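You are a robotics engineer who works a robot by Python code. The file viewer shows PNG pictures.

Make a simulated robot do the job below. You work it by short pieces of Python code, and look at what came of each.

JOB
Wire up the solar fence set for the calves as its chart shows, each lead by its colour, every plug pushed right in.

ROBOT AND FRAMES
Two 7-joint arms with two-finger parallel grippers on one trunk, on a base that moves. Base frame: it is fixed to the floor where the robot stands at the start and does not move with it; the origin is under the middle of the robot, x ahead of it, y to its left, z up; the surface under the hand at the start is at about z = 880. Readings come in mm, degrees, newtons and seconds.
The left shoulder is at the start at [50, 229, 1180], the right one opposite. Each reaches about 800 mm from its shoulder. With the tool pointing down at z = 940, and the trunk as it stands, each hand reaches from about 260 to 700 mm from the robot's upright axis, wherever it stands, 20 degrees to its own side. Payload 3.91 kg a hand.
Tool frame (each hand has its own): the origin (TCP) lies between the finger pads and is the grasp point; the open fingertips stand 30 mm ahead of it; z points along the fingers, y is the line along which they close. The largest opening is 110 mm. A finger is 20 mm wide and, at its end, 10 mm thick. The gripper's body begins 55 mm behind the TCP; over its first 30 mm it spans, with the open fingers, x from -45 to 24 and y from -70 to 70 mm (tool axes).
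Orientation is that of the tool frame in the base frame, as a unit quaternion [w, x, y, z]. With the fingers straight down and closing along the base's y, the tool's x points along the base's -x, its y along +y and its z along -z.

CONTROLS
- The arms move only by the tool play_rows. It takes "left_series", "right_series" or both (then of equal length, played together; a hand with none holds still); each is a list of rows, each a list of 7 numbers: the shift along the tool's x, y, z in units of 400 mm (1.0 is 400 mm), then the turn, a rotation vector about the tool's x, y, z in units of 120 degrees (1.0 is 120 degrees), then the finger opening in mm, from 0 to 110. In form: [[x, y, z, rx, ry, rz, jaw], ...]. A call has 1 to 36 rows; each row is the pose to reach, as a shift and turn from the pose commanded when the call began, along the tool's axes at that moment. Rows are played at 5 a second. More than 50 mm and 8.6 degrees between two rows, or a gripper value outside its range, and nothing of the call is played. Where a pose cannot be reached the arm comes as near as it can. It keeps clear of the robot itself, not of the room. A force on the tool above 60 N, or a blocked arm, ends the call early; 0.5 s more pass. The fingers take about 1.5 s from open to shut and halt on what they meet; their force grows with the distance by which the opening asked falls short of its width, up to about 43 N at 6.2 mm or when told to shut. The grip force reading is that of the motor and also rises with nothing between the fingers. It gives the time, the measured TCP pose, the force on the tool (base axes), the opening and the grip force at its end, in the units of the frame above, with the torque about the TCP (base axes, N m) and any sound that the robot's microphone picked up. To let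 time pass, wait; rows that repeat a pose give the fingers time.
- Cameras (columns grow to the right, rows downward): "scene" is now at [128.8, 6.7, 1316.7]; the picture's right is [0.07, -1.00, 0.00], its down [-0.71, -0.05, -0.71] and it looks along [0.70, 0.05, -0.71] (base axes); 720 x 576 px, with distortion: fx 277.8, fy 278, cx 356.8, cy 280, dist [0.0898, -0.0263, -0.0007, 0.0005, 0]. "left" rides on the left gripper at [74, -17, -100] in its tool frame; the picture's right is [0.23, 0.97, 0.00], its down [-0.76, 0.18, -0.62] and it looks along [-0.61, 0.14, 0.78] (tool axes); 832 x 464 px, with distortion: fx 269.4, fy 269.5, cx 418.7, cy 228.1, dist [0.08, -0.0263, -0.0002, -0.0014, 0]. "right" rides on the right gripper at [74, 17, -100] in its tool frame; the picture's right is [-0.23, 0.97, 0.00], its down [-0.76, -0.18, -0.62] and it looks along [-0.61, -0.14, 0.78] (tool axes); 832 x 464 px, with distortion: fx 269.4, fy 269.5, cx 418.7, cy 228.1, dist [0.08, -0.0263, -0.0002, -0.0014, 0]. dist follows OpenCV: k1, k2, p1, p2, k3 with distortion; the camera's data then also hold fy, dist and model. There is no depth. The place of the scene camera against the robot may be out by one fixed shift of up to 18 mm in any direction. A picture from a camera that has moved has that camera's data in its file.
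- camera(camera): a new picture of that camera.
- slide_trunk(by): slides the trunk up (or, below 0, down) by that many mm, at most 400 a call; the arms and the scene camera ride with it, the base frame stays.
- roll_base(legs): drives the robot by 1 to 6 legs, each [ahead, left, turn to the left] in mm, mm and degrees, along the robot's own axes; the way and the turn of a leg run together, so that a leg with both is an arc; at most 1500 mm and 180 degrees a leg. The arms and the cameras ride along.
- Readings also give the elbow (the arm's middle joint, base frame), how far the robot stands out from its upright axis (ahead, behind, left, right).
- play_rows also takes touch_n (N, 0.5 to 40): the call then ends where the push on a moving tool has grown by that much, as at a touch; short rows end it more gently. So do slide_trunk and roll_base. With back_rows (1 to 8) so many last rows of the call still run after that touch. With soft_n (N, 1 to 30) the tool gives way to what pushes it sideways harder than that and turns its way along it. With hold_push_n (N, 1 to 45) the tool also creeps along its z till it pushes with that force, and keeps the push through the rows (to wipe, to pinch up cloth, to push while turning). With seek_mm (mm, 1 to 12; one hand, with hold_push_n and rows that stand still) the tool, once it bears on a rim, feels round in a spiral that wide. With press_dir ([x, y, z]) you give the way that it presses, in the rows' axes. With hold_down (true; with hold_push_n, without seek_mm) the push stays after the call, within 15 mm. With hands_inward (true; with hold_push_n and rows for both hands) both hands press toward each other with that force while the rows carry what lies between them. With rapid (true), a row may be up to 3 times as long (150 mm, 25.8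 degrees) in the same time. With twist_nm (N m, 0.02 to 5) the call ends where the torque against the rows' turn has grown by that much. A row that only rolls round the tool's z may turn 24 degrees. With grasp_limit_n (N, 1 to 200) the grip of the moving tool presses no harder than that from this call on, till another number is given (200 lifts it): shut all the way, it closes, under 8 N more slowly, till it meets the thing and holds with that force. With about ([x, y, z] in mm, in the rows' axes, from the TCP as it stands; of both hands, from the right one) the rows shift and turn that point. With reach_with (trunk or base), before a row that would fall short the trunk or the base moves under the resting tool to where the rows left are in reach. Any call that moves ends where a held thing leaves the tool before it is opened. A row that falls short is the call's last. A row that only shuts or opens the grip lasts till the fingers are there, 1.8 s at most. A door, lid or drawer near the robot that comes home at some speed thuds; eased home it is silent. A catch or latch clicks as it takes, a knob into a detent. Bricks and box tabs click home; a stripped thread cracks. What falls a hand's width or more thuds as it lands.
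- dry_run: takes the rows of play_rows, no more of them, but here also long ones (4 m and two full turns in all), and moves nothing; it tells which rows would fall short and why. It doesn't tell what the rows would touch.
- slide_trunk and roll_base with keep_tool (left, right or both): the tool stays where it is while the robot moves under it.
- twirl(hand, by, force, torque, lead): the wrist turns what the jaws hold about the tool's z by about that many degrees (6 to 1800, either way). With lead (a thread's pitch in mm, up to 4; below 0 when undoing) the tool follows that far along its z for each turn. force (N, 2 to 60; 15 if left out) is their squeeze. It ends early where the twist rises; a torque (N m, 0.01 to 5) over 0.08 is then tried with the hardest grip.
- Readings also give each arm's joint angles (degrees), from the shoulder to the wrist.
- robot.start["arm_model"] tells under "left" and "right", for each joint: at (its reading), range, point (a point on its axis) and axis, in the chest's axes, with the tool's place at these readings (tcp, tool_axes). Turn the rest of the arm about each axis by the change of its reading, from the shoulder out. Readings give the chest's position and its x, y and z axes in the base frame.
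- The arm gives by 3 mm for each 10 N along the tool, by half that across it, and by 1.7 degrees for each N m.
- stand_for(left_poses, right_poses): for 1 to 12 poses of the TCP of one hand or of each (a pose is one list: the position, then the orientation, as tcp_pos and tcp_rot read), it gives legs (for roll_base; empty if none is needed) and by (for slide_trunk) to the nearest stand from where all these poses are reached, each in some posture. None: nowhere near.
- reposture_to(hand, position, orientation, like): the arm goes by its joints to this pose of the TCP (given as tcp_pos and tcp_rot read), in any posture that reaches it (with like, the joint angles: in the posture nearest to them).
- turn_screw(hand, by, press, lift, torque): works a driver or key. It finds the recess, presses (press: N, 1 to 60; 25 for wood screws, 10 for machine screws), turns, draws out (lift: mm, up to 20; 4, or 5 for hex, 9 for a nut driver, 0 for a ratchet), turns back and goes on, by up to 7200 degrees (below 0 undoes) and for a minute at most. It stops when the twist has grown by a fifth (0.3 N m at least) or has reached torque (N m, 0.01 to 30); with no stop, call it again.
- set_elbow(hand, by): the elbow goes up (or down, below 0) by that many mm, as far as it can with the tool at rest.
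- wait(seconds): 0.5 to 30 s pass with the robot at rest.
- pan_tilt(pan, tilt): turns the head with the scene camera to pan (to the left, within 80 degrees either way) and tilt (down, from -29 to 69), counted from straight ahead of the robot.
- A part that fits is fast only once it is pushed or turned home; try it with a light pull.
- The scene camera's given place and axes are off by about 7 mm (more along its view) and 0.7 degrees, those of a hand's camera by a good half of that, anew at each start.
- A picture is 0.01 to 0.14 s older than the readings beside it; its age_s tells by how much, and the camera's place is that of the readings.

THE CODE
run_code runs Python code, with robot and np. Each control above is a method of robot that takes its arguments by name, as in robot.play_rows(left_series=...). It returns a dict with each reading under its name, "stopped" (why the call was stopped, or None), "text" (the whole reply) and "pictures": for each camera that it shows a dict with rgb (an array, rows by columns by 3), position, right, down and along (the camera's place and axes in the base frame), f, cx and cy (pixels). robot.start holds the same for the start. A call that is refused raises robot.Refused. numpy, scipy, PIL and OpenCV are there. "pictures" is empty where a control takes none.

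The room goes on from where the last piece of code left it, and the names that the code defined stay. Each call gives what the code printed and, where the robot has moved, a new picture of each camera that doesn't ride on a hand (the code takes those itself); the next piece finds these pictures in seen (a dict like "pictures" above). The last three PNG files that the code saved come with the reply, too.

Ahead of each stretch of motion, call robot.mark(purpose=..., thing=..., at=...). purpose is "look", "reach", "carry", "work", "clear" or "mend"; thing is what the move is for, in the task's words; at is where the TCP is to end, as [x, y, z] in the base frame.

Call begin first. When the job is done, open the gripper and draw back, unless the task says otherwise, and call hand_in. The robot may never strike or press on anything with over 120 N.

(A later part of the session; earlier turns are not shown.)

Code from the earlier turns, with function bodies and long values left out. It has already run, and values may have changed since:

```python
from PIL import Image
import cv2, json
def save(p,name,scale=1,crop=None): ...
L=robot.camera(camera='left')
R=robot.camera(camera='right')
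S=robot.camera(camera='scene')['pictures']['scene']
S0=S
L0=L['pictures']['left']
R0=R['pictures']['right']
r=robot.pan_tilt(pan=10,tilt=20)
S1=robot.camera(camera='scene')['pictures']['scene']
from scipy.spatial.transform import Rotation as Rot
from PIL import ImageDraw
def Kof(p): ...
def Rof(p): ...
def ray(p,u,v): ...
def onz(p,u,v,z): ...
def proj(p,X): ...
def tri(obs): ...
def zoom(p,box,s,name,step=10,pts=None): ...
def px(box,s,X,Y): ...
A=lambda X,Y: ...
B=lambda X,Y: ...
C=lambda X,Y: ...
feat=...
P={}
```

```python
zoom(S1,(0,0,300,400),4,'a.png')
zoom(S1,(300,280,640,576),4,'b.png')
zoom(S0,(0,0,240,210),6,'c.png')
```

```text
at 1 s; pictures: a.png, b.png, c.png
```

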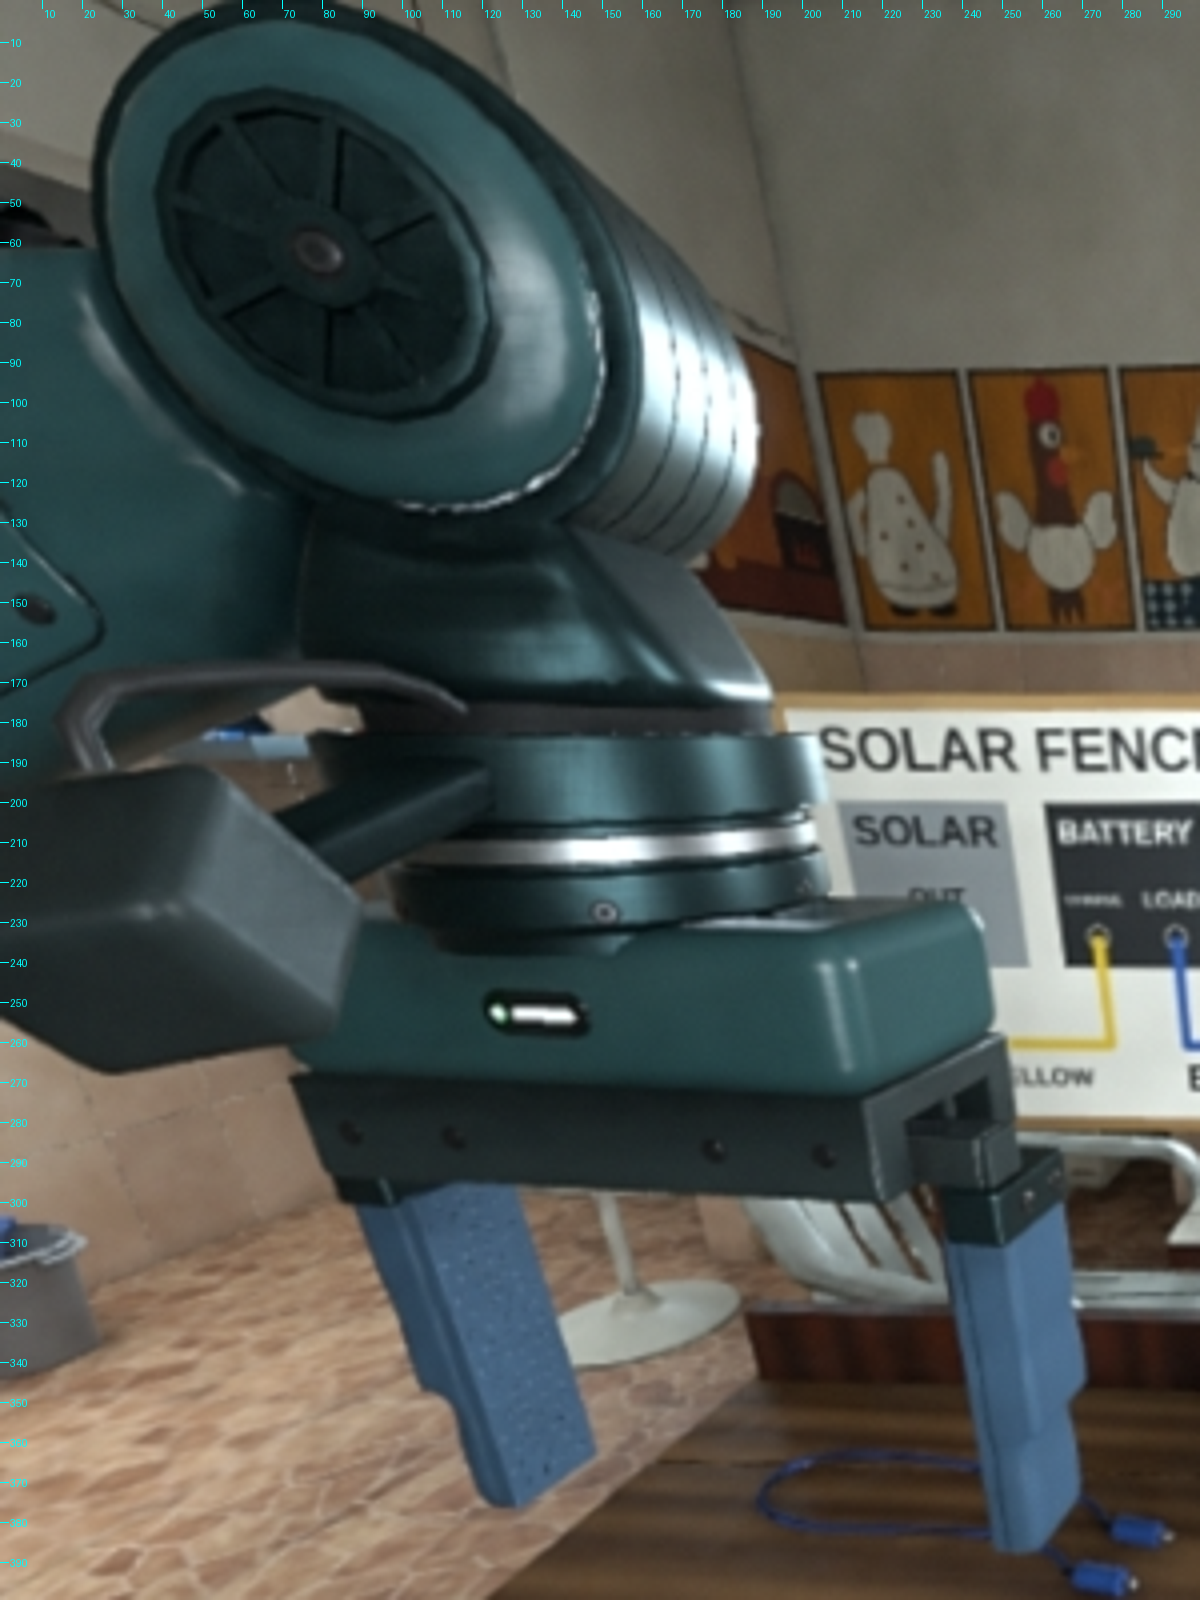

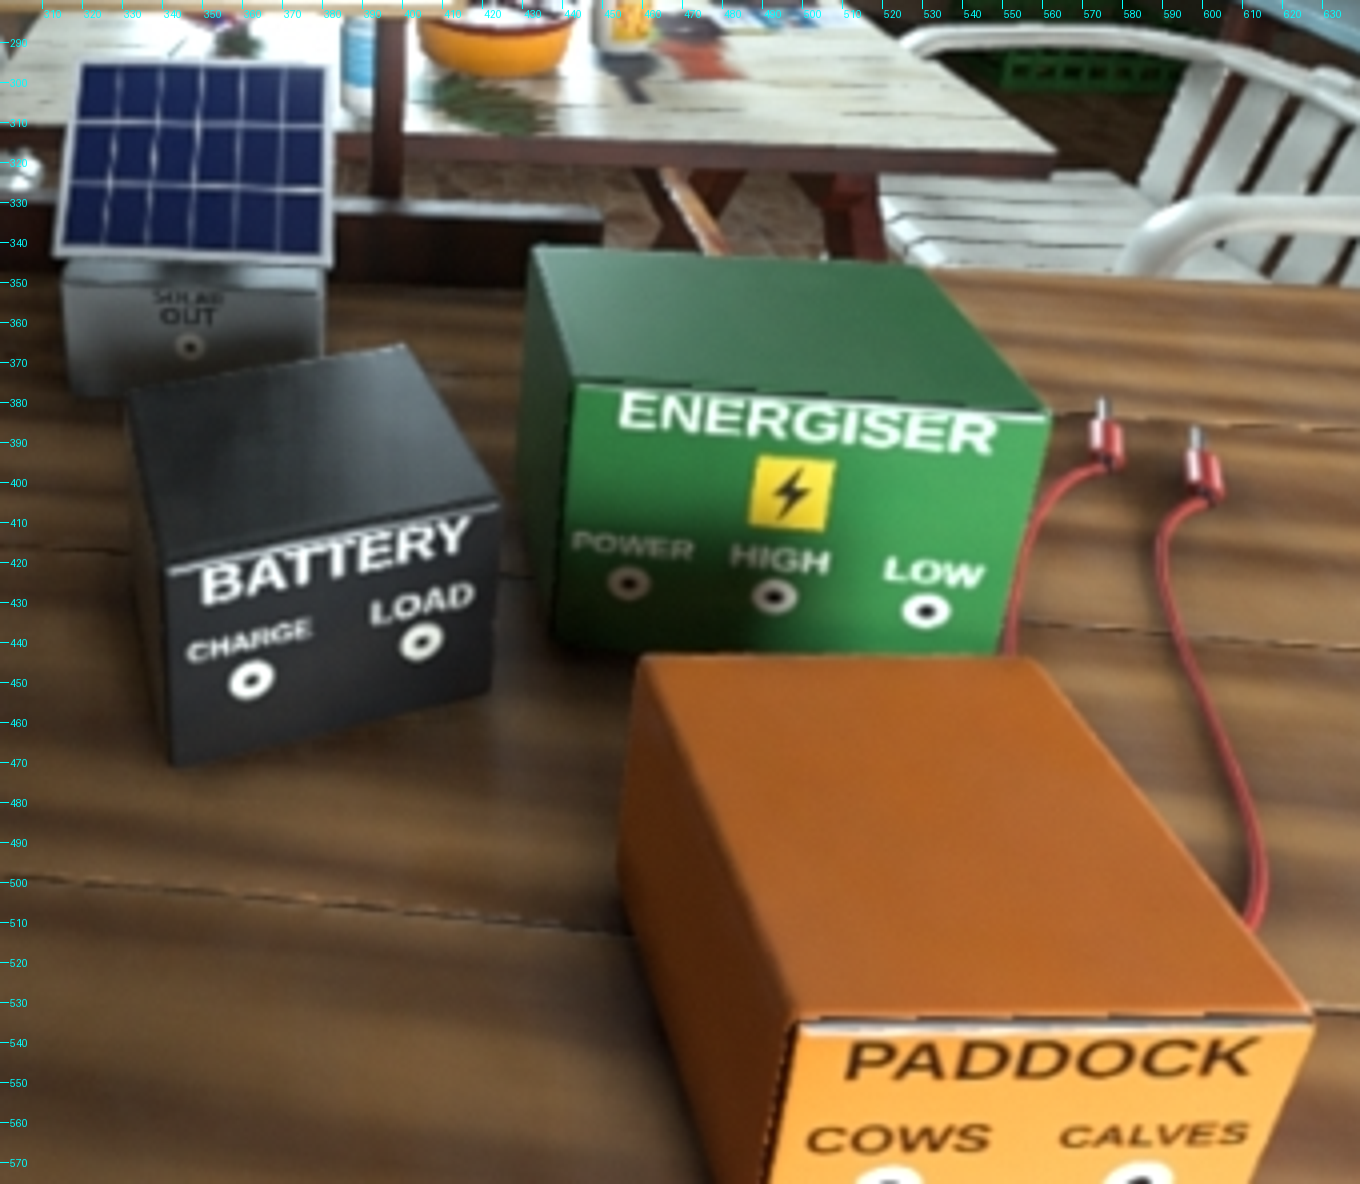

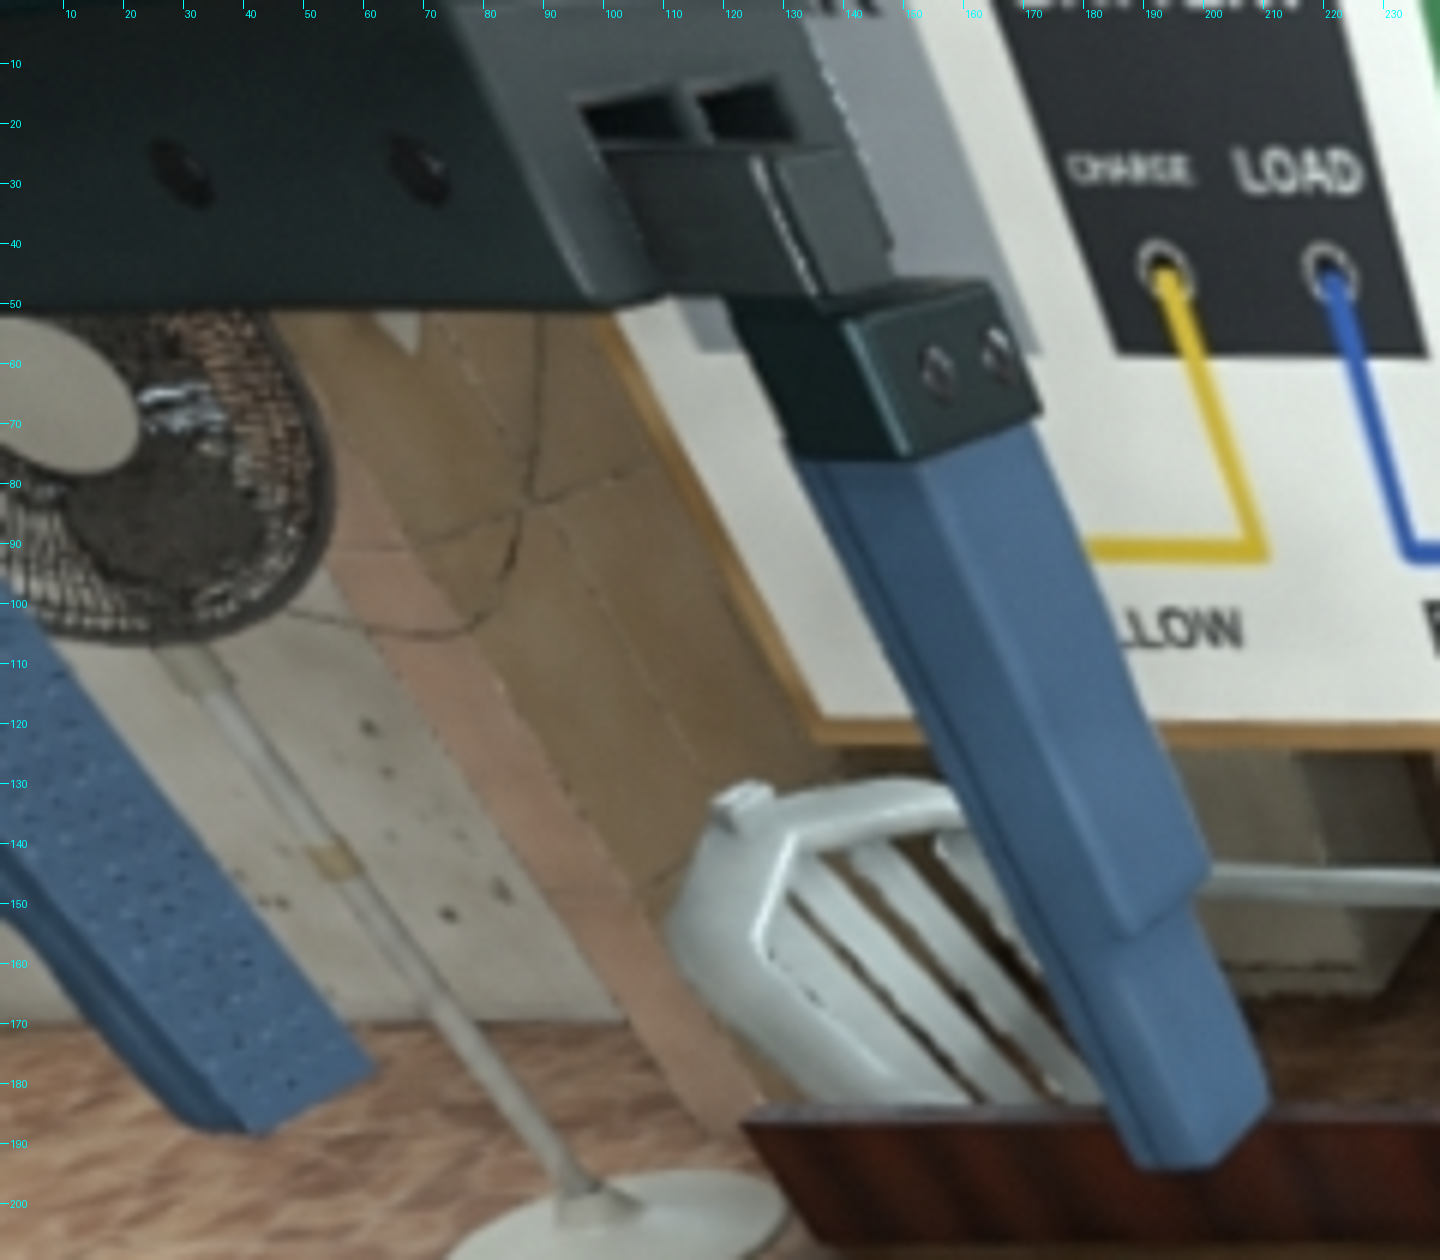

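```python
def q2R(q): return Rot.from_quat([q[1],q[2],q[3],q[0]]).as_matrix()
def R2q(R):
    q=Rot.from_matrix(R).as_quat(); return [q[3],q[0],q[1],q[2]]
st=robot.start
TL0=(np.array(st['left_tcp_pos']),q2R(st['left_tcp_rot'])); TR0=(np.array(st['right_tcp_pos']),q2R(st['right_tcp_rot']))
tips=np.array([[sx*10,sy*55,30] for sy in(-1,1) for sx in (1,-1)],float)
print(proj(L0,TL0[0]+tips@TL0[1].T)); print(proj(R0,TR0[0]+tips@TR0[1].T)); print(proj(S0,TL0[0]+tips@TL0[1].T)); print(proj(S1,TL0[0]+tips@TL0[1].T))
zoom(L0,(200,130,680,370),3,'a.png',20,proj(L0,TL0[0]+tips@TL0[1].T))
zoom(R0,(180,120,660,360),3,'b.png',20,proj(R0,TR0[0]+tips@TR0[1].T))
np.set_printoptions(precision=4,suppress=True)
print(TL0[1].T@(L0['position']-TL0[0]), TL0[1].T@Rof(L0)); print(TR0[1].T@(R0['position']-TR0[0]), TR0[1].T@Rof(R0))
print(S1['position'],S0['position'])
np.set_printoptions(precision=1,suppress=True)
```

```text
[[315.3 147. ]
 [315.8 181.8]
 [518.  190.8]
 [502.9 218.8]]
[[315.7 193.7]
 [331.4 221.8]
 [520.5 149.4]
 [520.2 184.4]]
[[205.3 199.4]
 [214.8 188.6]
 [ 78.7 192.4]
 [ 95.2 181.9]]
[[254.7 374. ]
 [264.9 361.2]
 [150.7 363.6]
 [167.4 351.8]]
[  73.8  -17.1 -102.2] [[ 0.2277 -0.762  -0.6062]
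 [ 0.9738  0.1779  0.142 ]
 [-0.0004 -0.6226  0.7825]]
[ 73.9361  17.8527 -99.7361] [[-0.2284 -0.7613 -0.6069]
 [ 0.9736 -0.1807 -0.1397]
 [-0.0033 -0.6228  0.7824]]
[ 145.2   20.6 1365.1] [ 128.8    6.7 1316.7]
at 1 s; pictures: a.png, b.png
```

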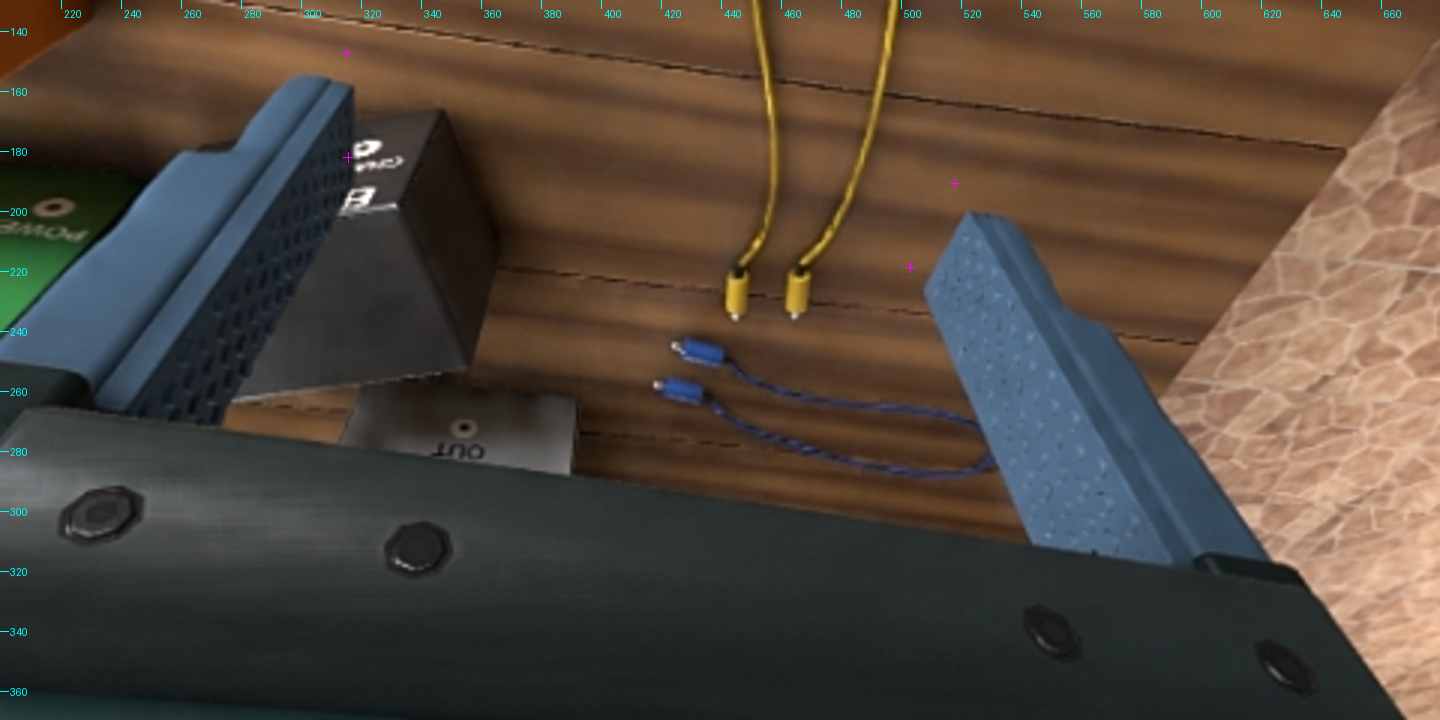

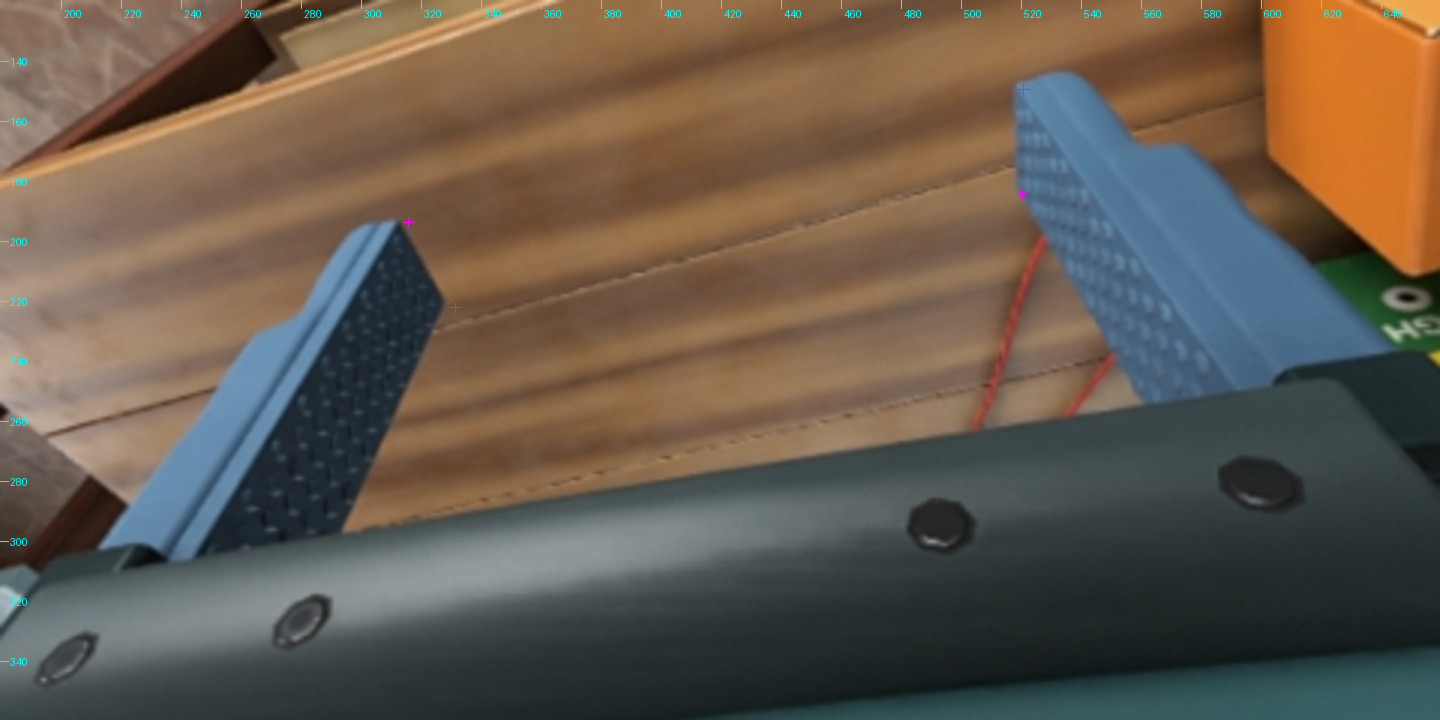

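```python
from scipy.optimize import least_squares
S0['cam']='scene';S1['cam']='scene';L0['cam']='left';R0['cam']='right'
D=lambda X,Y:(S1,)+px((300,280),4,X,Y)
for k,o in {'OUT':D(190,347),'CHARGE':D(251,680),'POWER':D(629,583),'HIGH':D(774,597),'LOW':D(926,611),'pad_ftl':D(797,1022),'pad_ftr':D(1312,1020),'pad_btl':D(640,657),'pad_btr':D(1032,659),'en_ftl':D(577,381),'en_ftr':D(1048,412),'en_btl':D(534,246),'en_btr':D(920,266),'bat_ftl':D(168,570),'bat_ftr':D(499,503),'bat_btl':D(128,392),'bat_btr':D(403,345),'bat_fbl':D(172,767),'sol_fbl':D(70,394)}.items(): feat[k].append(o)
feat['LOAD']=[A(544,507),D(421,642)]
feat['bat_fbr']=[A(617,552),D(490,690)]
feat['en_fbl']=[A(692,508),D(556,645)]
E=lambda X,Y:(S0,)+px((130,210),7,X,Y)
F=lambda X,Y:(L0,)+px((400,200),8,X,Y)
G=lambda X,Y:(S1,)+px((520,360),7,X,Y)
feat.update({'y1t':[E(712,340),F(360,287)],'y1b':[E(697,420),F(370,165)],'y2t':[E(575,353),F(519,283)],'y2b':[E(553,437),F(532,160)],
 'b1t':[E(856,271),F(200,362)],'b1b':[E(738,261),F(340,399)],'b2t':[E(908,201),F(152,466)],'b2b':[E(792,190),F(287,495)],
 'r1t':[A(1318,222),G(389,140)],'r1b':[A(1308,278),G(398,247)],'r2t':[A(1408,240),G(551,190)],'r2b':[A(1400,303),G(570,303)]})
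zfix={k:(880,2) for k in ['pad_fbl','pad_fbr','bat_fbl','bat_fbr','en_fbl','sol_fbl']}
zfix.update({k:(888,3) for k in ['y1t','y1b','y2t','y2b','b1t','b1b','b2t','b2b','r1t','r1b','r2t','r2b']})
# tool-fixed observations: (picture, tool pose, point in tool, u, v)
H=lambda X,Y:px((200,130),3,X,Y); I=lambda X,Y:px((180,120),3,X,Y)
TLc=(TL0[0]+np.array([0,0,2.]),TL0[1])
toolobs=[(L0,TLc,tips[0],*H(353,86)),(L0,TLc,tips[1],*H(355,178)),(L0,TLc,tips[2],*H(970,213)),(L0,TLc,tips[3],*H(925,291)),
 (R0,TR0,tips[0],*I(399,221)),(R0,TR0,tips[1],*I(444,301)),(R0,TR0,tips[2],*I(1015,82)),(R0,TR0,tips[3],*I(1015,187)),
 (S0,TLc,tips[0],*px((0,0),6,1138,1165)),(S0,TLc,tips[2],*px((0,0),6,258,1135)),(S0,TLc,tips[3],*px((0,0),6,378,1072)),
 (S1,TLc,tips[0],*px((0,0),4,998,1550)),(S1,TLc,tips[2],*px((0,0),4,523,1507)),(S1,TLc,tips[3],*px((0,0),4,597,1453))]
cams=['scene','left','right']
def corr(p,c):
    # c: dict cam->(dt(3) cam frame, dr(3) deg), 'shift'
    q=dict(p); R=Rof(p); dt,dr=c[p['cam']]
    q['position']=np.array(p['position'])+R@dt+(c['shift'] if p['cam']=='scene' else 0)
    R2=R@Rot.from_rotvec(np.radians(dr)).as_matrix(); q['right'],q['down'],q['along']=R2.T
    return q
def fproj(p,X):
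    c=(np.atleast_2d(X)-p['position'])@Rof(p); x=c[:,0]/c[:,2]; y=c[:,1]/c[:,2]; r2=x*x+y*y
    k1,k2,p1,p2,k3=p['dist']; f=1+k1*r2+k2*r2*r2+k3*r2**3
    return np.stack([p['f']*(x*f+2*p1*x*y+p2*(r2+2*x*x))+p['cx'],p['fy']*(y*f+p1*(r2+2*y*y)+2*p2*x*y)+p['cy']],1)
def unpackc(x):
    c={n:(x[6*i:6*i+3],x[6*i+3:6*i+6]) for i,n in enumerate(cams)}; c['shift']=x[18:21]; return c
def BA():
    keys=list(feat)
    X0=[]
    for k in keys:
        X0.append(onz(*feat[k][0],zfix[k][0]) if k in zfix else (tri(feat[k])[0] if k!='LOAD' else np.array([550,10,925.])))
    x0=np.r_[np.zeros(21),np.ravel(X0)]
    def res(x,v=False):
        c=unpackc(x); X=x[21:].reshape(-1,3); out=[]; cache={}
        def cp(p):
            if id(p) not in cache: cache[id(p)]=corr(p,c)
            return cache[id(p)]
        for k,Xi in zip(keys,X):
            e=[]
            for p,u,w in feat[k]:
                e.append(fproj(cp(p),Xi)[0]-[u,w]); out+=list(e[-1]/(0.4 if k.isupper() else 0.8))
            if k in zfix: out.append((Xi[2]-zfix[k][0])/zfix[k][1])
            if v: print(k,Xi,np.round(np.linalg.norm(e,axis=1),1))
        for p,T,pt,u,w in toolobs:
            e=fproj(cp(p),T[0]+T[1]@pt)[0]-[u,w]; out+=list(e/1.5)
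            if v: print('tool',p['cam'],e)
        out+=list(c['scene'][0]/[4,4,6])+list(c['scene'][1]/.5)+list(c['shift']/10)
        for n in cams[1:]: out+=list(c[n][0]/[2.5,2.5,3.5])+list(c[n][1]/.3)
        return np.array(out)
    s=least_squares(res,x0,loss='soft_l1',f_scale=2); res(s.x,True)
    return unpackc(s.x),dict(zip(keys,s.x[21:].reshape(-1,3)))
CAL,P=BA(); print(CAL)
```

```text
OUT [730.2 157.8 924.4] [0.  0.1 0. ]
CHARGE [521.7  88.3 924.5] [0.1 0.  0.1]
POWER [600.3 -74.5 921.9] [0.3 0.2 0.2 0.1]
HIGH [ 604.9 -136.6  922.1] [0.1 0.  0.1 0.2]
LOW [ 609.4 -198.4  921.9] [0.1 0.1 0.1]
COWS [ 403.4 -111.   923. ] [0.3 0.3 0.1]
CALVES [ 416.7 -179.9  922.6] [0. 0.]
pad_ftl [399.4 -78.2 987.9] [0.5 0.2 0.3 0.2]
pad_ftr [ 425.8 -211.6  986.6] [0.5 0.4 0.2 0.4]
pad_fbl [397.7 -77.7 882.3] [0.9 0.5 0.4]
pad_fbr [ 424.2 -212.7  881.1] [0.  0.3 0.4]
pad_btl [502.8 -57.3 988.7] [0.2 0.7 0.6 0.4]
pad_btr [ 529.2 -191.   987.9] [0.4 0.2 0.3 0.5]
en_ftl [ 601.3  -43.9 1027.4] [0.4 0.2 0.4]
en_ftr [ 615.7 -228.6 1027. ] [0.1 0.1 0.2]
en_btr [ 720.6 -221.1 1027.2] [0.2 0.2 0.1]
en_btl [ 708.   -34.9 1028.3] [0.5 0.2 0.7]
bat_ftl [512.4 119.7 986.7] [0.4 0.3 0.1]
bat_fbl [512.6 121.  881.1] [0.5 0.6 0.3]
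bat_ftr [569.3 -12.1 986.4] [0.9 0.4 0.2]
bat_btl [605.2 161.1 991.7] [0.2 0.  0.3]
bat_btr [668.4  30.  986.4] [0.4 0.3 0.2]
sol_fbl [730.4 235.8 880.5] [0.3 0.4 0.2]
LOAD [553.5  18.5 921.8] [0.1 0.1]
bat_fbr [571.2 -13.1 880.1] [0.2 0.2]
en_fbl [599.8 -45.4 880. ] [0.1 0.1]
y1t [619.5 327.1 887.7] [0.4 0.3]
y1b [581.8 318.1 887.5] [0.2 0.1]
y2t [609.7 366.6 888. ] [0. 0.]
y2b [571.3 356.8 888.1] [0. 0.]
b1t [654.6 292.6 888. ] [0.1 0.1]
b1b [658.7 333.  888. ] [0.2 0.2]
b2t [695.5 288.4 887.2] [0.3 0.3]
b2b [697.7 328.5 888.1] [0.1 0. ]
r1t [ 820.7 -374.4  887.9] [0.2 0.2]
r1b [ 767.5 -351.3  888.2] [0.3 0.3]
r2t [ 803.7 -411.   887.9] [0.1 0.1]
r2b [ 750.1 -387.1  887.7] [0.4 0.3]
tool left [ 0.2 -1.2]
tool left [-0.2  2.6]
tool left [-0.9 -1.2]
tool left [-1.3  0.6]
tool right [-0.8 -0.8]
tool right [0.6 1. ]
tool right [ 0.4 -0.5]
tool right [0.5 0.1]
tool scene [-0.9 -0. ]
tool scene [ 0.1 -0.4]
tool scene [ 0.7 -1.7]
tool scene [-1.5  0.4]
tool scene [-0.8  0.7]
tool scene [ 0.9 -0. ]
{'scene': (array([-0.3,  0.1, 22. ]), array([ 0., -0.,  1.])), 'left': (array([-2. , -3.4,  0.2]), array([0.2, 0.1, 0.3])), 'right': (array([2.4, 0.6, 1.5]), array([-0.1, -0.3,  0.2])), 'shift': array([ 9.3,  6.1, -3.6])}
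at 1 s; pictures: none, as the robot has not moved
```

```python
s0,s1,l0,r0=[corr(p,CAL) for p in (S0,S1,L0,R0)]
for u,v in [(100,421),(360,402),(700,392)]: print('edge',onz(s0,u,v,880))
print('borer',tri([(s0,582,440),(r0,392,93)])); print('clamp',tri([(s0,521,477),(r0,400,67)]))
for u,v in [(300,548),(410,528),(360,495),(360,470)]:
    print(u,v,[onz(s0,u,v,z) for z in (0,200,400)])
zoom(S0,(200,380,720,576),3,'a.png',20)
zoom(R0,(230,0,700,160),3,'b.png',20)
zoom(R0,(720,230,832,464),5,'c.png',20)
def toolR(head,pitch,roll=0):
    # heading of plug axis, pitch of the tool forward, roll about plug axis (+ = wrist to the right)
    R0_=np.array([[-1,0,0],[0,1,0],[0,0,-1.]])
    return Rot.from_euler('z',head,degrees=True).as_matrix()@Rot.from_euler('x',roll,degrees=True).as_matrix()@Rot.from_euler('y',-pitch,degrees=True).as_matrix()@R0_
def poseAt(pt,head,pitch,roll=0,zg=26):
    R=toolR(head,pitch,roll); return np.array(pt,float)-R[:,2]*zg,R
def plist(T): return [float(a) for a in list(T[0])+R2q(T[1])]
print(toolR(0,20,30))
lp=[poseAt((598,322,888),13.5,20),poseAt((708,158,922),0,20),poseAt((502,80,922),23.6,20),poseAt((697,310,888),-93,20),poseAt((578,-76,922),4.4,18)]
rp=[poseAt((787,-360,888),-23.5,25),poseAt((770,-396,888),-23.5,25),poseAt((587,-200,922),4.4,25,35),poseAt((395,-184,922),11,25)]
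print(robot.stand_for(left_poses=[plist(T) for T in lp])['text'])
print(robot.stand_for(right_poses=[plist(T) for T in rp])['text'])
print(robot.stand_for(left_poses=[plist(T) for T in lp],right_poses=[plist(T) for T in rp])['text'])
```

```text
edge [281.7 378.6 880. ]
edge [318.   23.9 880. ]
edge [ 365.9 -454.7  880. ]
borer (array([ 422.2, -526.9,  483.2]), [1.2, 1.2])
clamp (array([ 421.2, -527.5,   84.3]), [3.6, 3.6])
300 548 [array([199.7, 219.8,   0. ]), array([192.6, 188.1, 200. ]), array([185.5, 156.4, 400. ])]
410 528 [array([ 266.7, -143.4,    0. ]), array([ 249.2, -119.1,  200. ]), array([231.8, -94.8, 400. ])]
360 495 [array([342. ,  29.7,   0. ]), array([312.9,  27.3, 200. ]), array([283.9,  24.9, 400. ])]
360 470 [array([415.2,  33.1,   0. ]), array([374.9,  30.1, 200. ]), array([334.5,  27.2, 400. ])]
[[-0.9  0.   0.3]
 [ 0.2  0.9  0.5]
 [-0.3  0.5 -0.8]]
legs: [[0.0, 75.0, 0.0], [0.0, 0.0, -30.0]]
by: 0.0
legs: [[0.0, -300.0, 0.0], [0.0, 0.0, 60.0]]
by: -200.0
legs: None
by: None
at 1 s; pictures: scene, a.png, b.png, c.png
```

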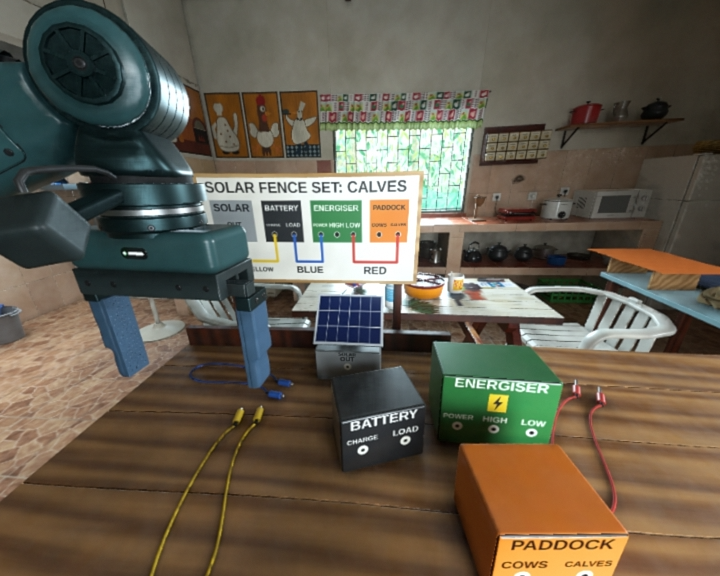

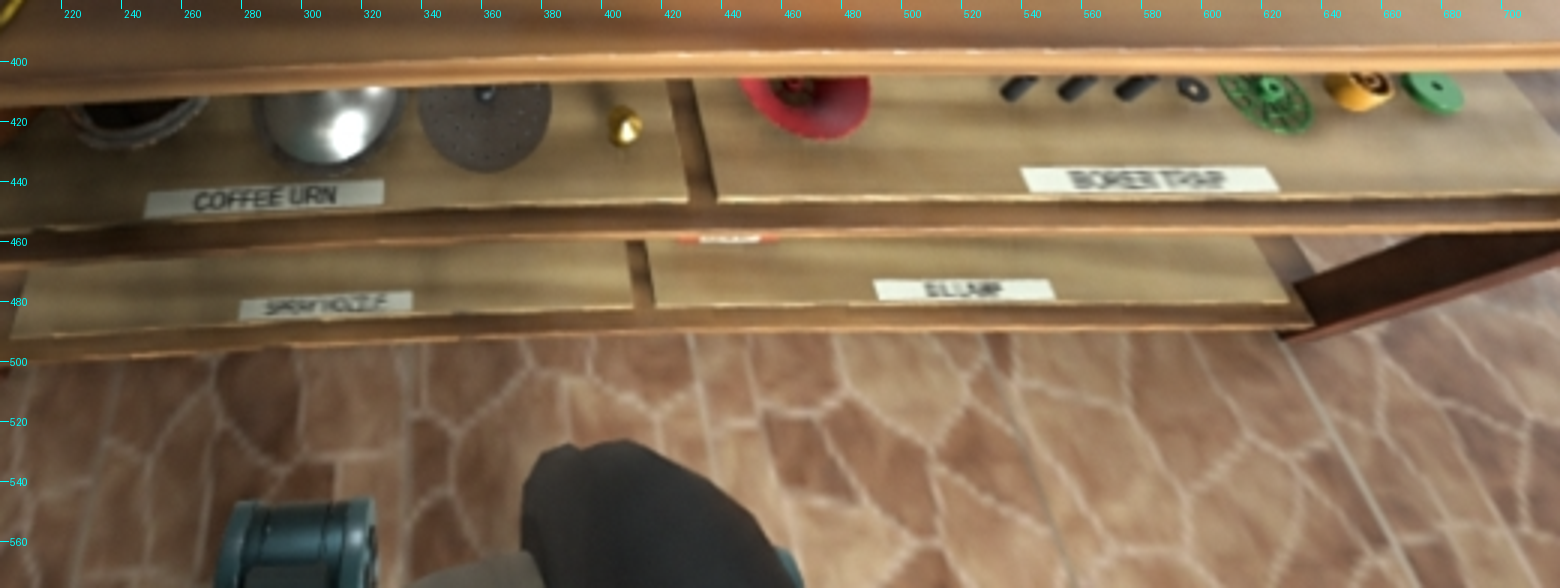

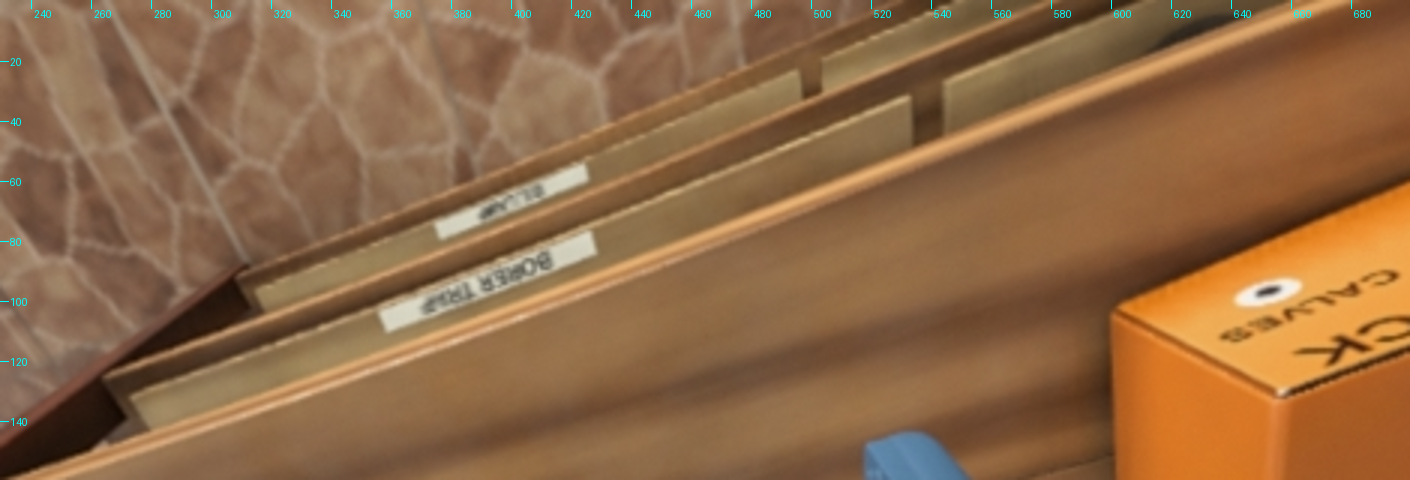

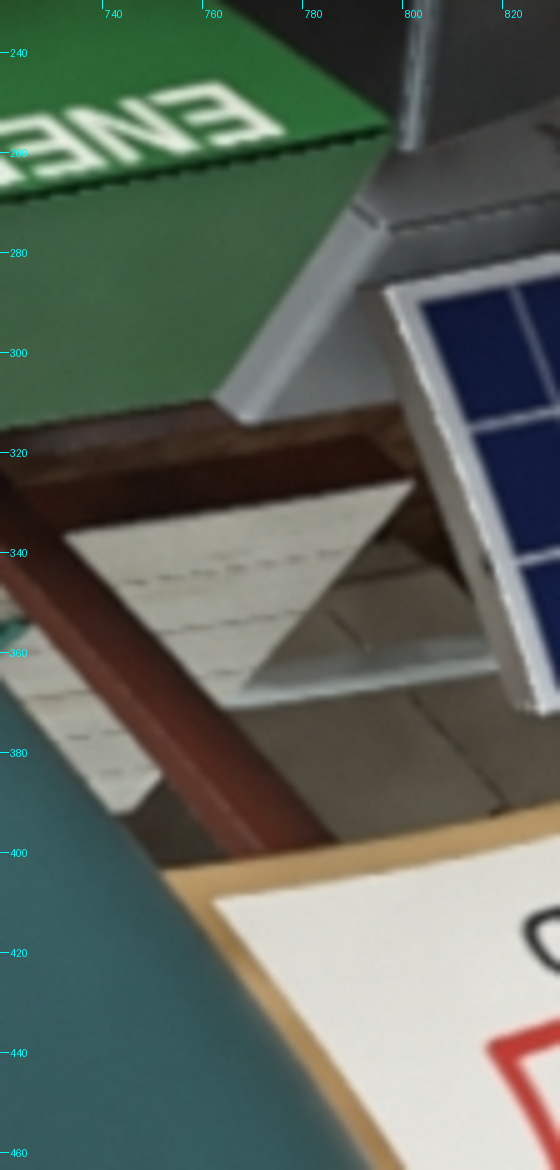

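```python
robot.mark(purpose='look',thing='solar fence set and table edge',at=[359.2,211.5,1217.3])
r=robot.pan_tilt(pan=5,tilt=58)
S2=robot.camera(camera='scene')['pictures']['scene']; S2['cam']='scene'
zoom(S2,(120,330,620,576),3,'a.png',20)
```

```text
at 3 s; pictures: scene, a.png
```

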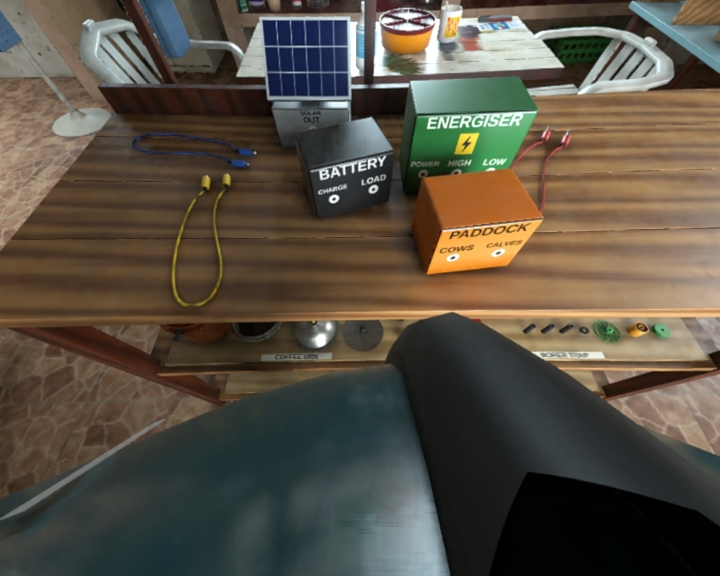

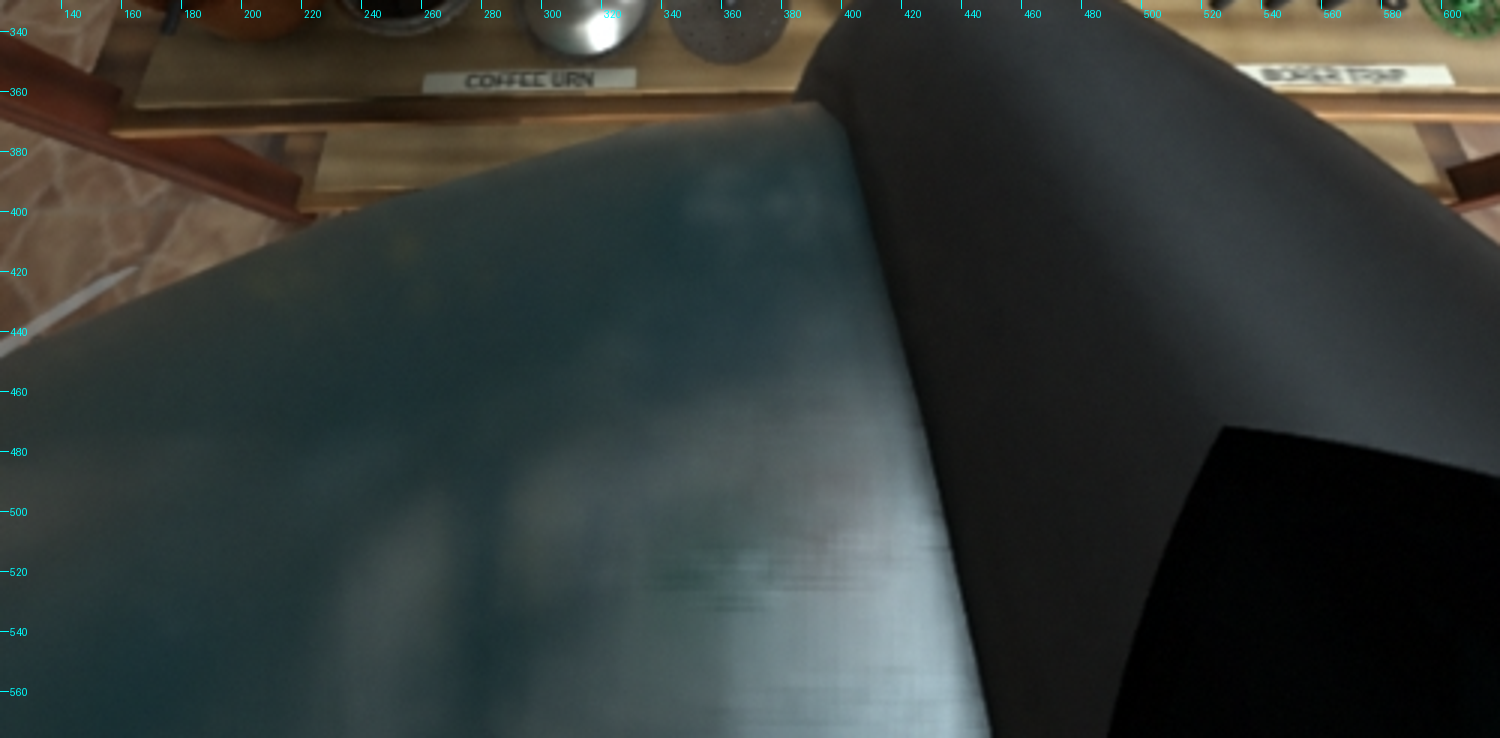

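```python
AM=robot.start['arm_model']
def fk(side,q):
    m=AM[side]; R=np.eye(3); t=np.zeros(3); pts=[]; axs=[]
    for i in range(7):
        a=np.array(m['axis'][i]); p=np.array(m['point'][i]); a=a/np.linalg.norm(a)
        pts.append(R@p+t); axs.append(R@a)
        Ri=Rot.from_rotvec(a*np.radians(q[i]-m['at'][i])).as_matrix()
        t=R@(p-Ri@p)+t; R=R@Ri
    return R@np.array(m['tcp'])+t, R@np.array(m['tool_axes']).T, np.array(pts), np.array(axs)
def ik(side,T,stand,q0,w=0.02):
    Rb=Rot.from_euler('z',stand[2],degrees=True).as_matrix(); pb=np.array([stand[0],stand[1],stand[3]])
    p=Rb.T@(T[0]-pb); R=Rb.T@T[1]; rg=np.array(AM[side]['range']); mid=rg.mean(1); hw=(rg[:,1]-rg[:,0])/2
    def res(q):
        a,b,_,_=fk(side,q); return np.r_[a-p,300*Rot.from_matrix(R.T@b).as_rotvec(),w*(q-q0),1.0*((q-mid)/hw)**3]
    s=least_squares(res,np.clip(q0,rg[:,0]+.1,rg[:,1]-.1),bounds=(rg[:,0],rg[:,1]))
    return s.x,np.linalg.norm(s.fun[:6]),Rb@fk(side,s.x)[2][3]+pb
for stand in [(90,0,5.8,1180),(90,0,5.8,1130)]:
    print(stand)
    for side,ps in(('left',lp),('right',rp)):
        q=np.array(AM[side]['at'])
        for T in ps:
            q,e,el=ik(side,T,stand,q); print(side,T[0],q,round(e,1),el)
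s2=corr(S2,CAL)
print('panel br',tri([(s0,347,196),(s1,383,346),(r0,)+px((720,230),5,385,290)]))
print('panel tr',tri([(s0,345,138),(s1,382,295),(r0,)+px((720,230),5,540,715)]))
print('sol ftr',tri([(s0,345.5,202),(s1,380,351),(r0,)+px((720,230),5,383,228)]))
print('chart br',tri([(s0,380,119),(s1,415,278),(r0,)+px((720,230),5,215,900)]))
zoom(S2,(250,0,410,150),7,'a.png',10)
```

```text
(90, 0, 5.8, 1180)
left [589.4 319.9 912.4] [ 81.   52.6 -94.2  99.4  65.2 -69.   60. ] 0.0 [ 293.1  486.3 1146.8]
left [699.1 158.  946.4] [ 83.9  19.9 -90.2  68.8  71.2 -71.5  46.2] 0.0 [ 403.   348.9 1148.4]
left [493.9  76.4 946.4] [ 85.   19.7 -95.4 112.9  64.3 -92.8 111.8] 0.0 [ 403.6  348.3 1151.9]
left [697.5 318.9 912.4] [  78.8   16.   -69.7   16.    90.3  -87.9 -101.1] 0.3 [ 407.   330.1 1127.7]
left [570.  -76.6 946.7] [  64.6  -10.1  -69.4   75.4   40.6 -100.3   70.9] 0.0 [ 398.3  188.3 1056.8]
right [ 776.9 -355.6  911.6] [-66.  147.   19.3  68.5 114.6 -31.7  52.4] 32.8 [ 426.6 -360.1 1270. ]
right [ 759.9 -391.6  911.6] [-66.  147.   13.4  66.4 124.3 -29.   43.7] 17.8 [ 426.  -361.8 1269. ]
right [ 577.1 -214.3  941.3] [-53.2 116.8  24.4 113.4 119.  -14.8  26.6] 0.0 [ 318.3 -481.5 1253.5]
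right [ 384.2 -186.1  945.6] [-51.4 135.1  25.8 144.   52.  -49.1 100.3] 63.4 [ 371.  -415.5 1306.6]
(90, 0, 5.8, 1130)
left [589.4 319.9 912.4] [ 86.6  53.7 -92.6 101.3  69.9 -74.2  58.6] 0.0 [ 290.7  489.8 1117.2]
left [699.1 158.  946.4] [ 89.1  20.3 -89.5  69.9  75.  -75.6  45.6] 0.0 [ 403.8  351.2 1125.7]
left [493.9  76.4 946.4] [ 94.2  19.8 -95.1 113.9  73.6 -92.5 112.1] 0.0 [ 404.2  348.5 1150.2]
left [697.5 318.9 912.4] [ 82.9  20.3 -73.9  24.6  94.8 -91.4 -95.2] 0.1 [ 401.9  351.8 1098.7]
left [570.  -76.6 946.7] [ 77.6  -8.3 -75.8  76.3  56.  -98.5  76.7] 0.0 [ 419.4  199.2 1069.5]
right [ 776.9 -355.6  911.6] [-66.  147.   25.2  62.3 116.7 -40.6  46.8] 9.0 [ 427.1 -358.5 1221.1]
right [ 759.9 -391.6  911.6] [-66.  142.5  25.9  62.2 115.6 -41.   43.1] 0.0 [ 416.9 -379.8 1215.8]
right [ 577.1 -214.3  941.3] [-46.  112.   28.1 115.8 113.7 -25.3  34. ] 0.0 [ 293.3 -494.8 1204.2]
right [ 384.2 -186.1  945.6] [-31.9 138.2  23.5 144.   78.2 -43.6  84.5] 71.1 [ 323.  -408.4 1320.9]
panel br (array([751.1,  73.4, 975.6]), [2.1, 0.9, 1.9])
panel tr (array([ 841.8,   83.1, 1069.3]), [2.9, 0.7, 3.0])
sol ftr (array([740. ,  78.1, 965.4]), [1.2, 2.8, 1.8])
chart br (array([ 907.8,    1.9, 1090.6]), [4.9, 5.8, 1.0])
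at 3 s; pictures: a.png
```

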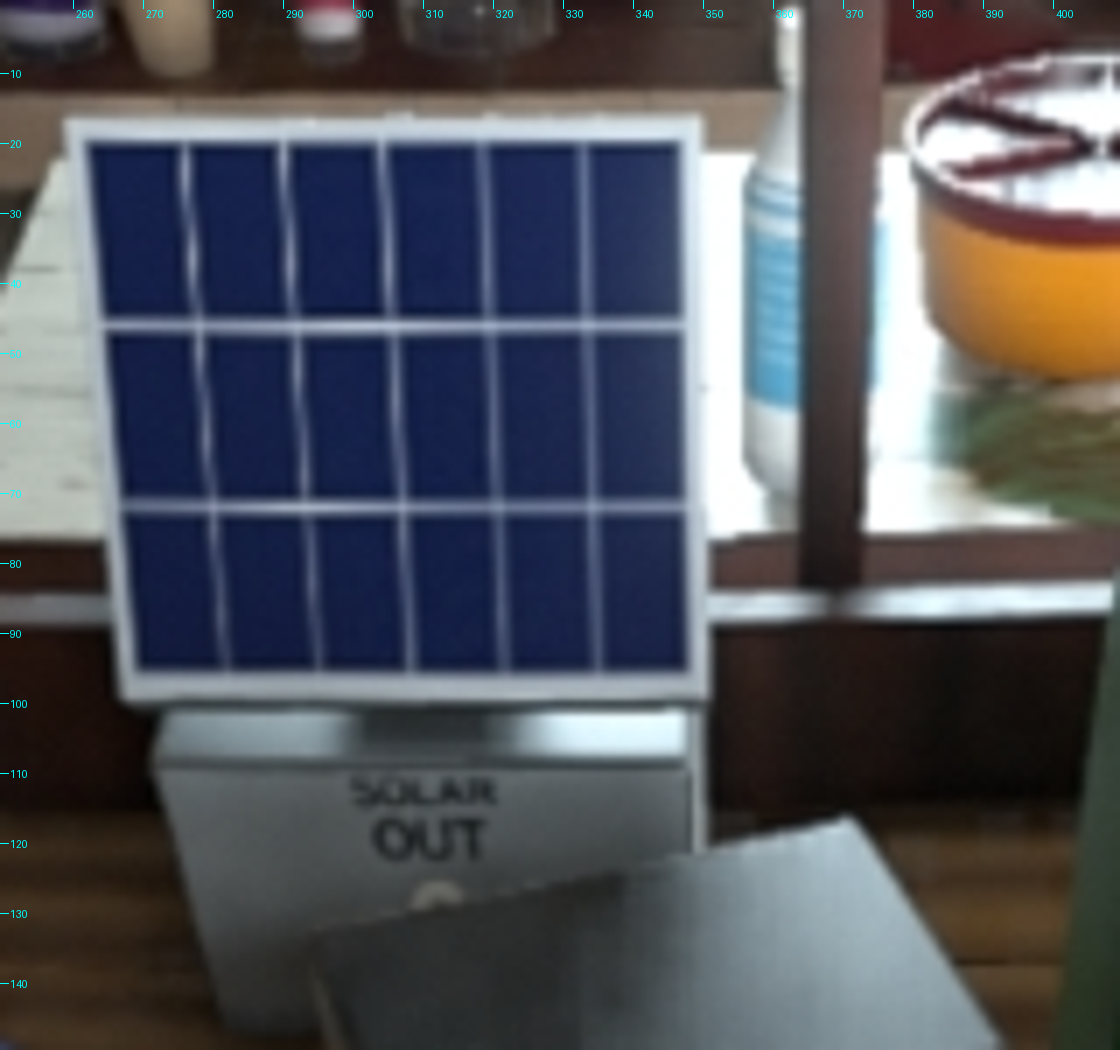

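```python
robot.mark(purpose='reach',thing='yellow lead, first plug',at=[595,321,990])
r=robot.roll_base(legs=[[83,25,5.8]])
print(r['text'])
LAST=r
S3=robot.camera(camera='scene')['pictures']['scene']; S3['cam']='scene'
L1=robot.camera(camera='left')['pictures']['left']; L1['cam']='left'
R1=robot.camera(camera='right')['pictures']['right']; R1['cam']='right'
allp=np.array([P[k] for k in P])
zoom(L1,(0,0,832,464),2,'a.png',40,fproj(corr(L1,CAL),allp))
zoom(S3,(100,0,620,340),3,'b.png',20,fproj(corr(S3,CAL),allp))
zoom(R1,(0,0,832,464),2,'c.png',40,fproj(corr(R1,CAL),allp))
```

```text
time: 6.4
left_tcp_pos: [391.7, 245.6, 1218.8]
left_tcp_rot: [0.0, -0.027, 1.0, 0.0]
left_ft_force: [0.2, -0.2, -0.2]
left_wrist_torque: [0.0, 0.0, 0.01]
left_finger_gap: 110.0
left_grip_force: 0.0
left_joint angles: [114.0, 49.9, -74.4, 109.6, 118.4, -115.2, 68.4]
left_elbow: [263.5, 481.6, 1274.8]
right_tcp_pos: [412.1, -404.0, 1166.9]
right_tcp_rot: [0.0, -0.026, 1.0, 0.001]
right_ft_force: [-0.1, 0.3, 0.3]
right_wrist_torque: [-0.01, 0.03, 0.0]
right_finger_gap: 110.0
right_grip_force: 0.1
right_joint angles: [4.4, 111.2, 12.5, 105.4, 115.3, -99.8, 19.2]
right_elbow: [131.9, -498.5, 1297.1]
trunk travel left (down, up): [-400.0, 103.0]
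robot x, y, heading: [43.8, 17.4, 2.9]
stands out: [404.0, 295.0, 521.0, 584.0]
chest position: [44.2, 14.4, 1179.3]
chest axes: [[0.9986, 0.0535, 0.0], [-0.0535, 0.9986, 0.0], [0.0, 0.0, 1.0]]
head pan, tilt: [4.9, 57.9]
stops so far: 1
stopped in leg 1: the robot was blocked (the scanner: something stands in the base's way); the commanded pose is now the measured one
at 6 s; pictures: scene, a.png, b.png, c.png
```

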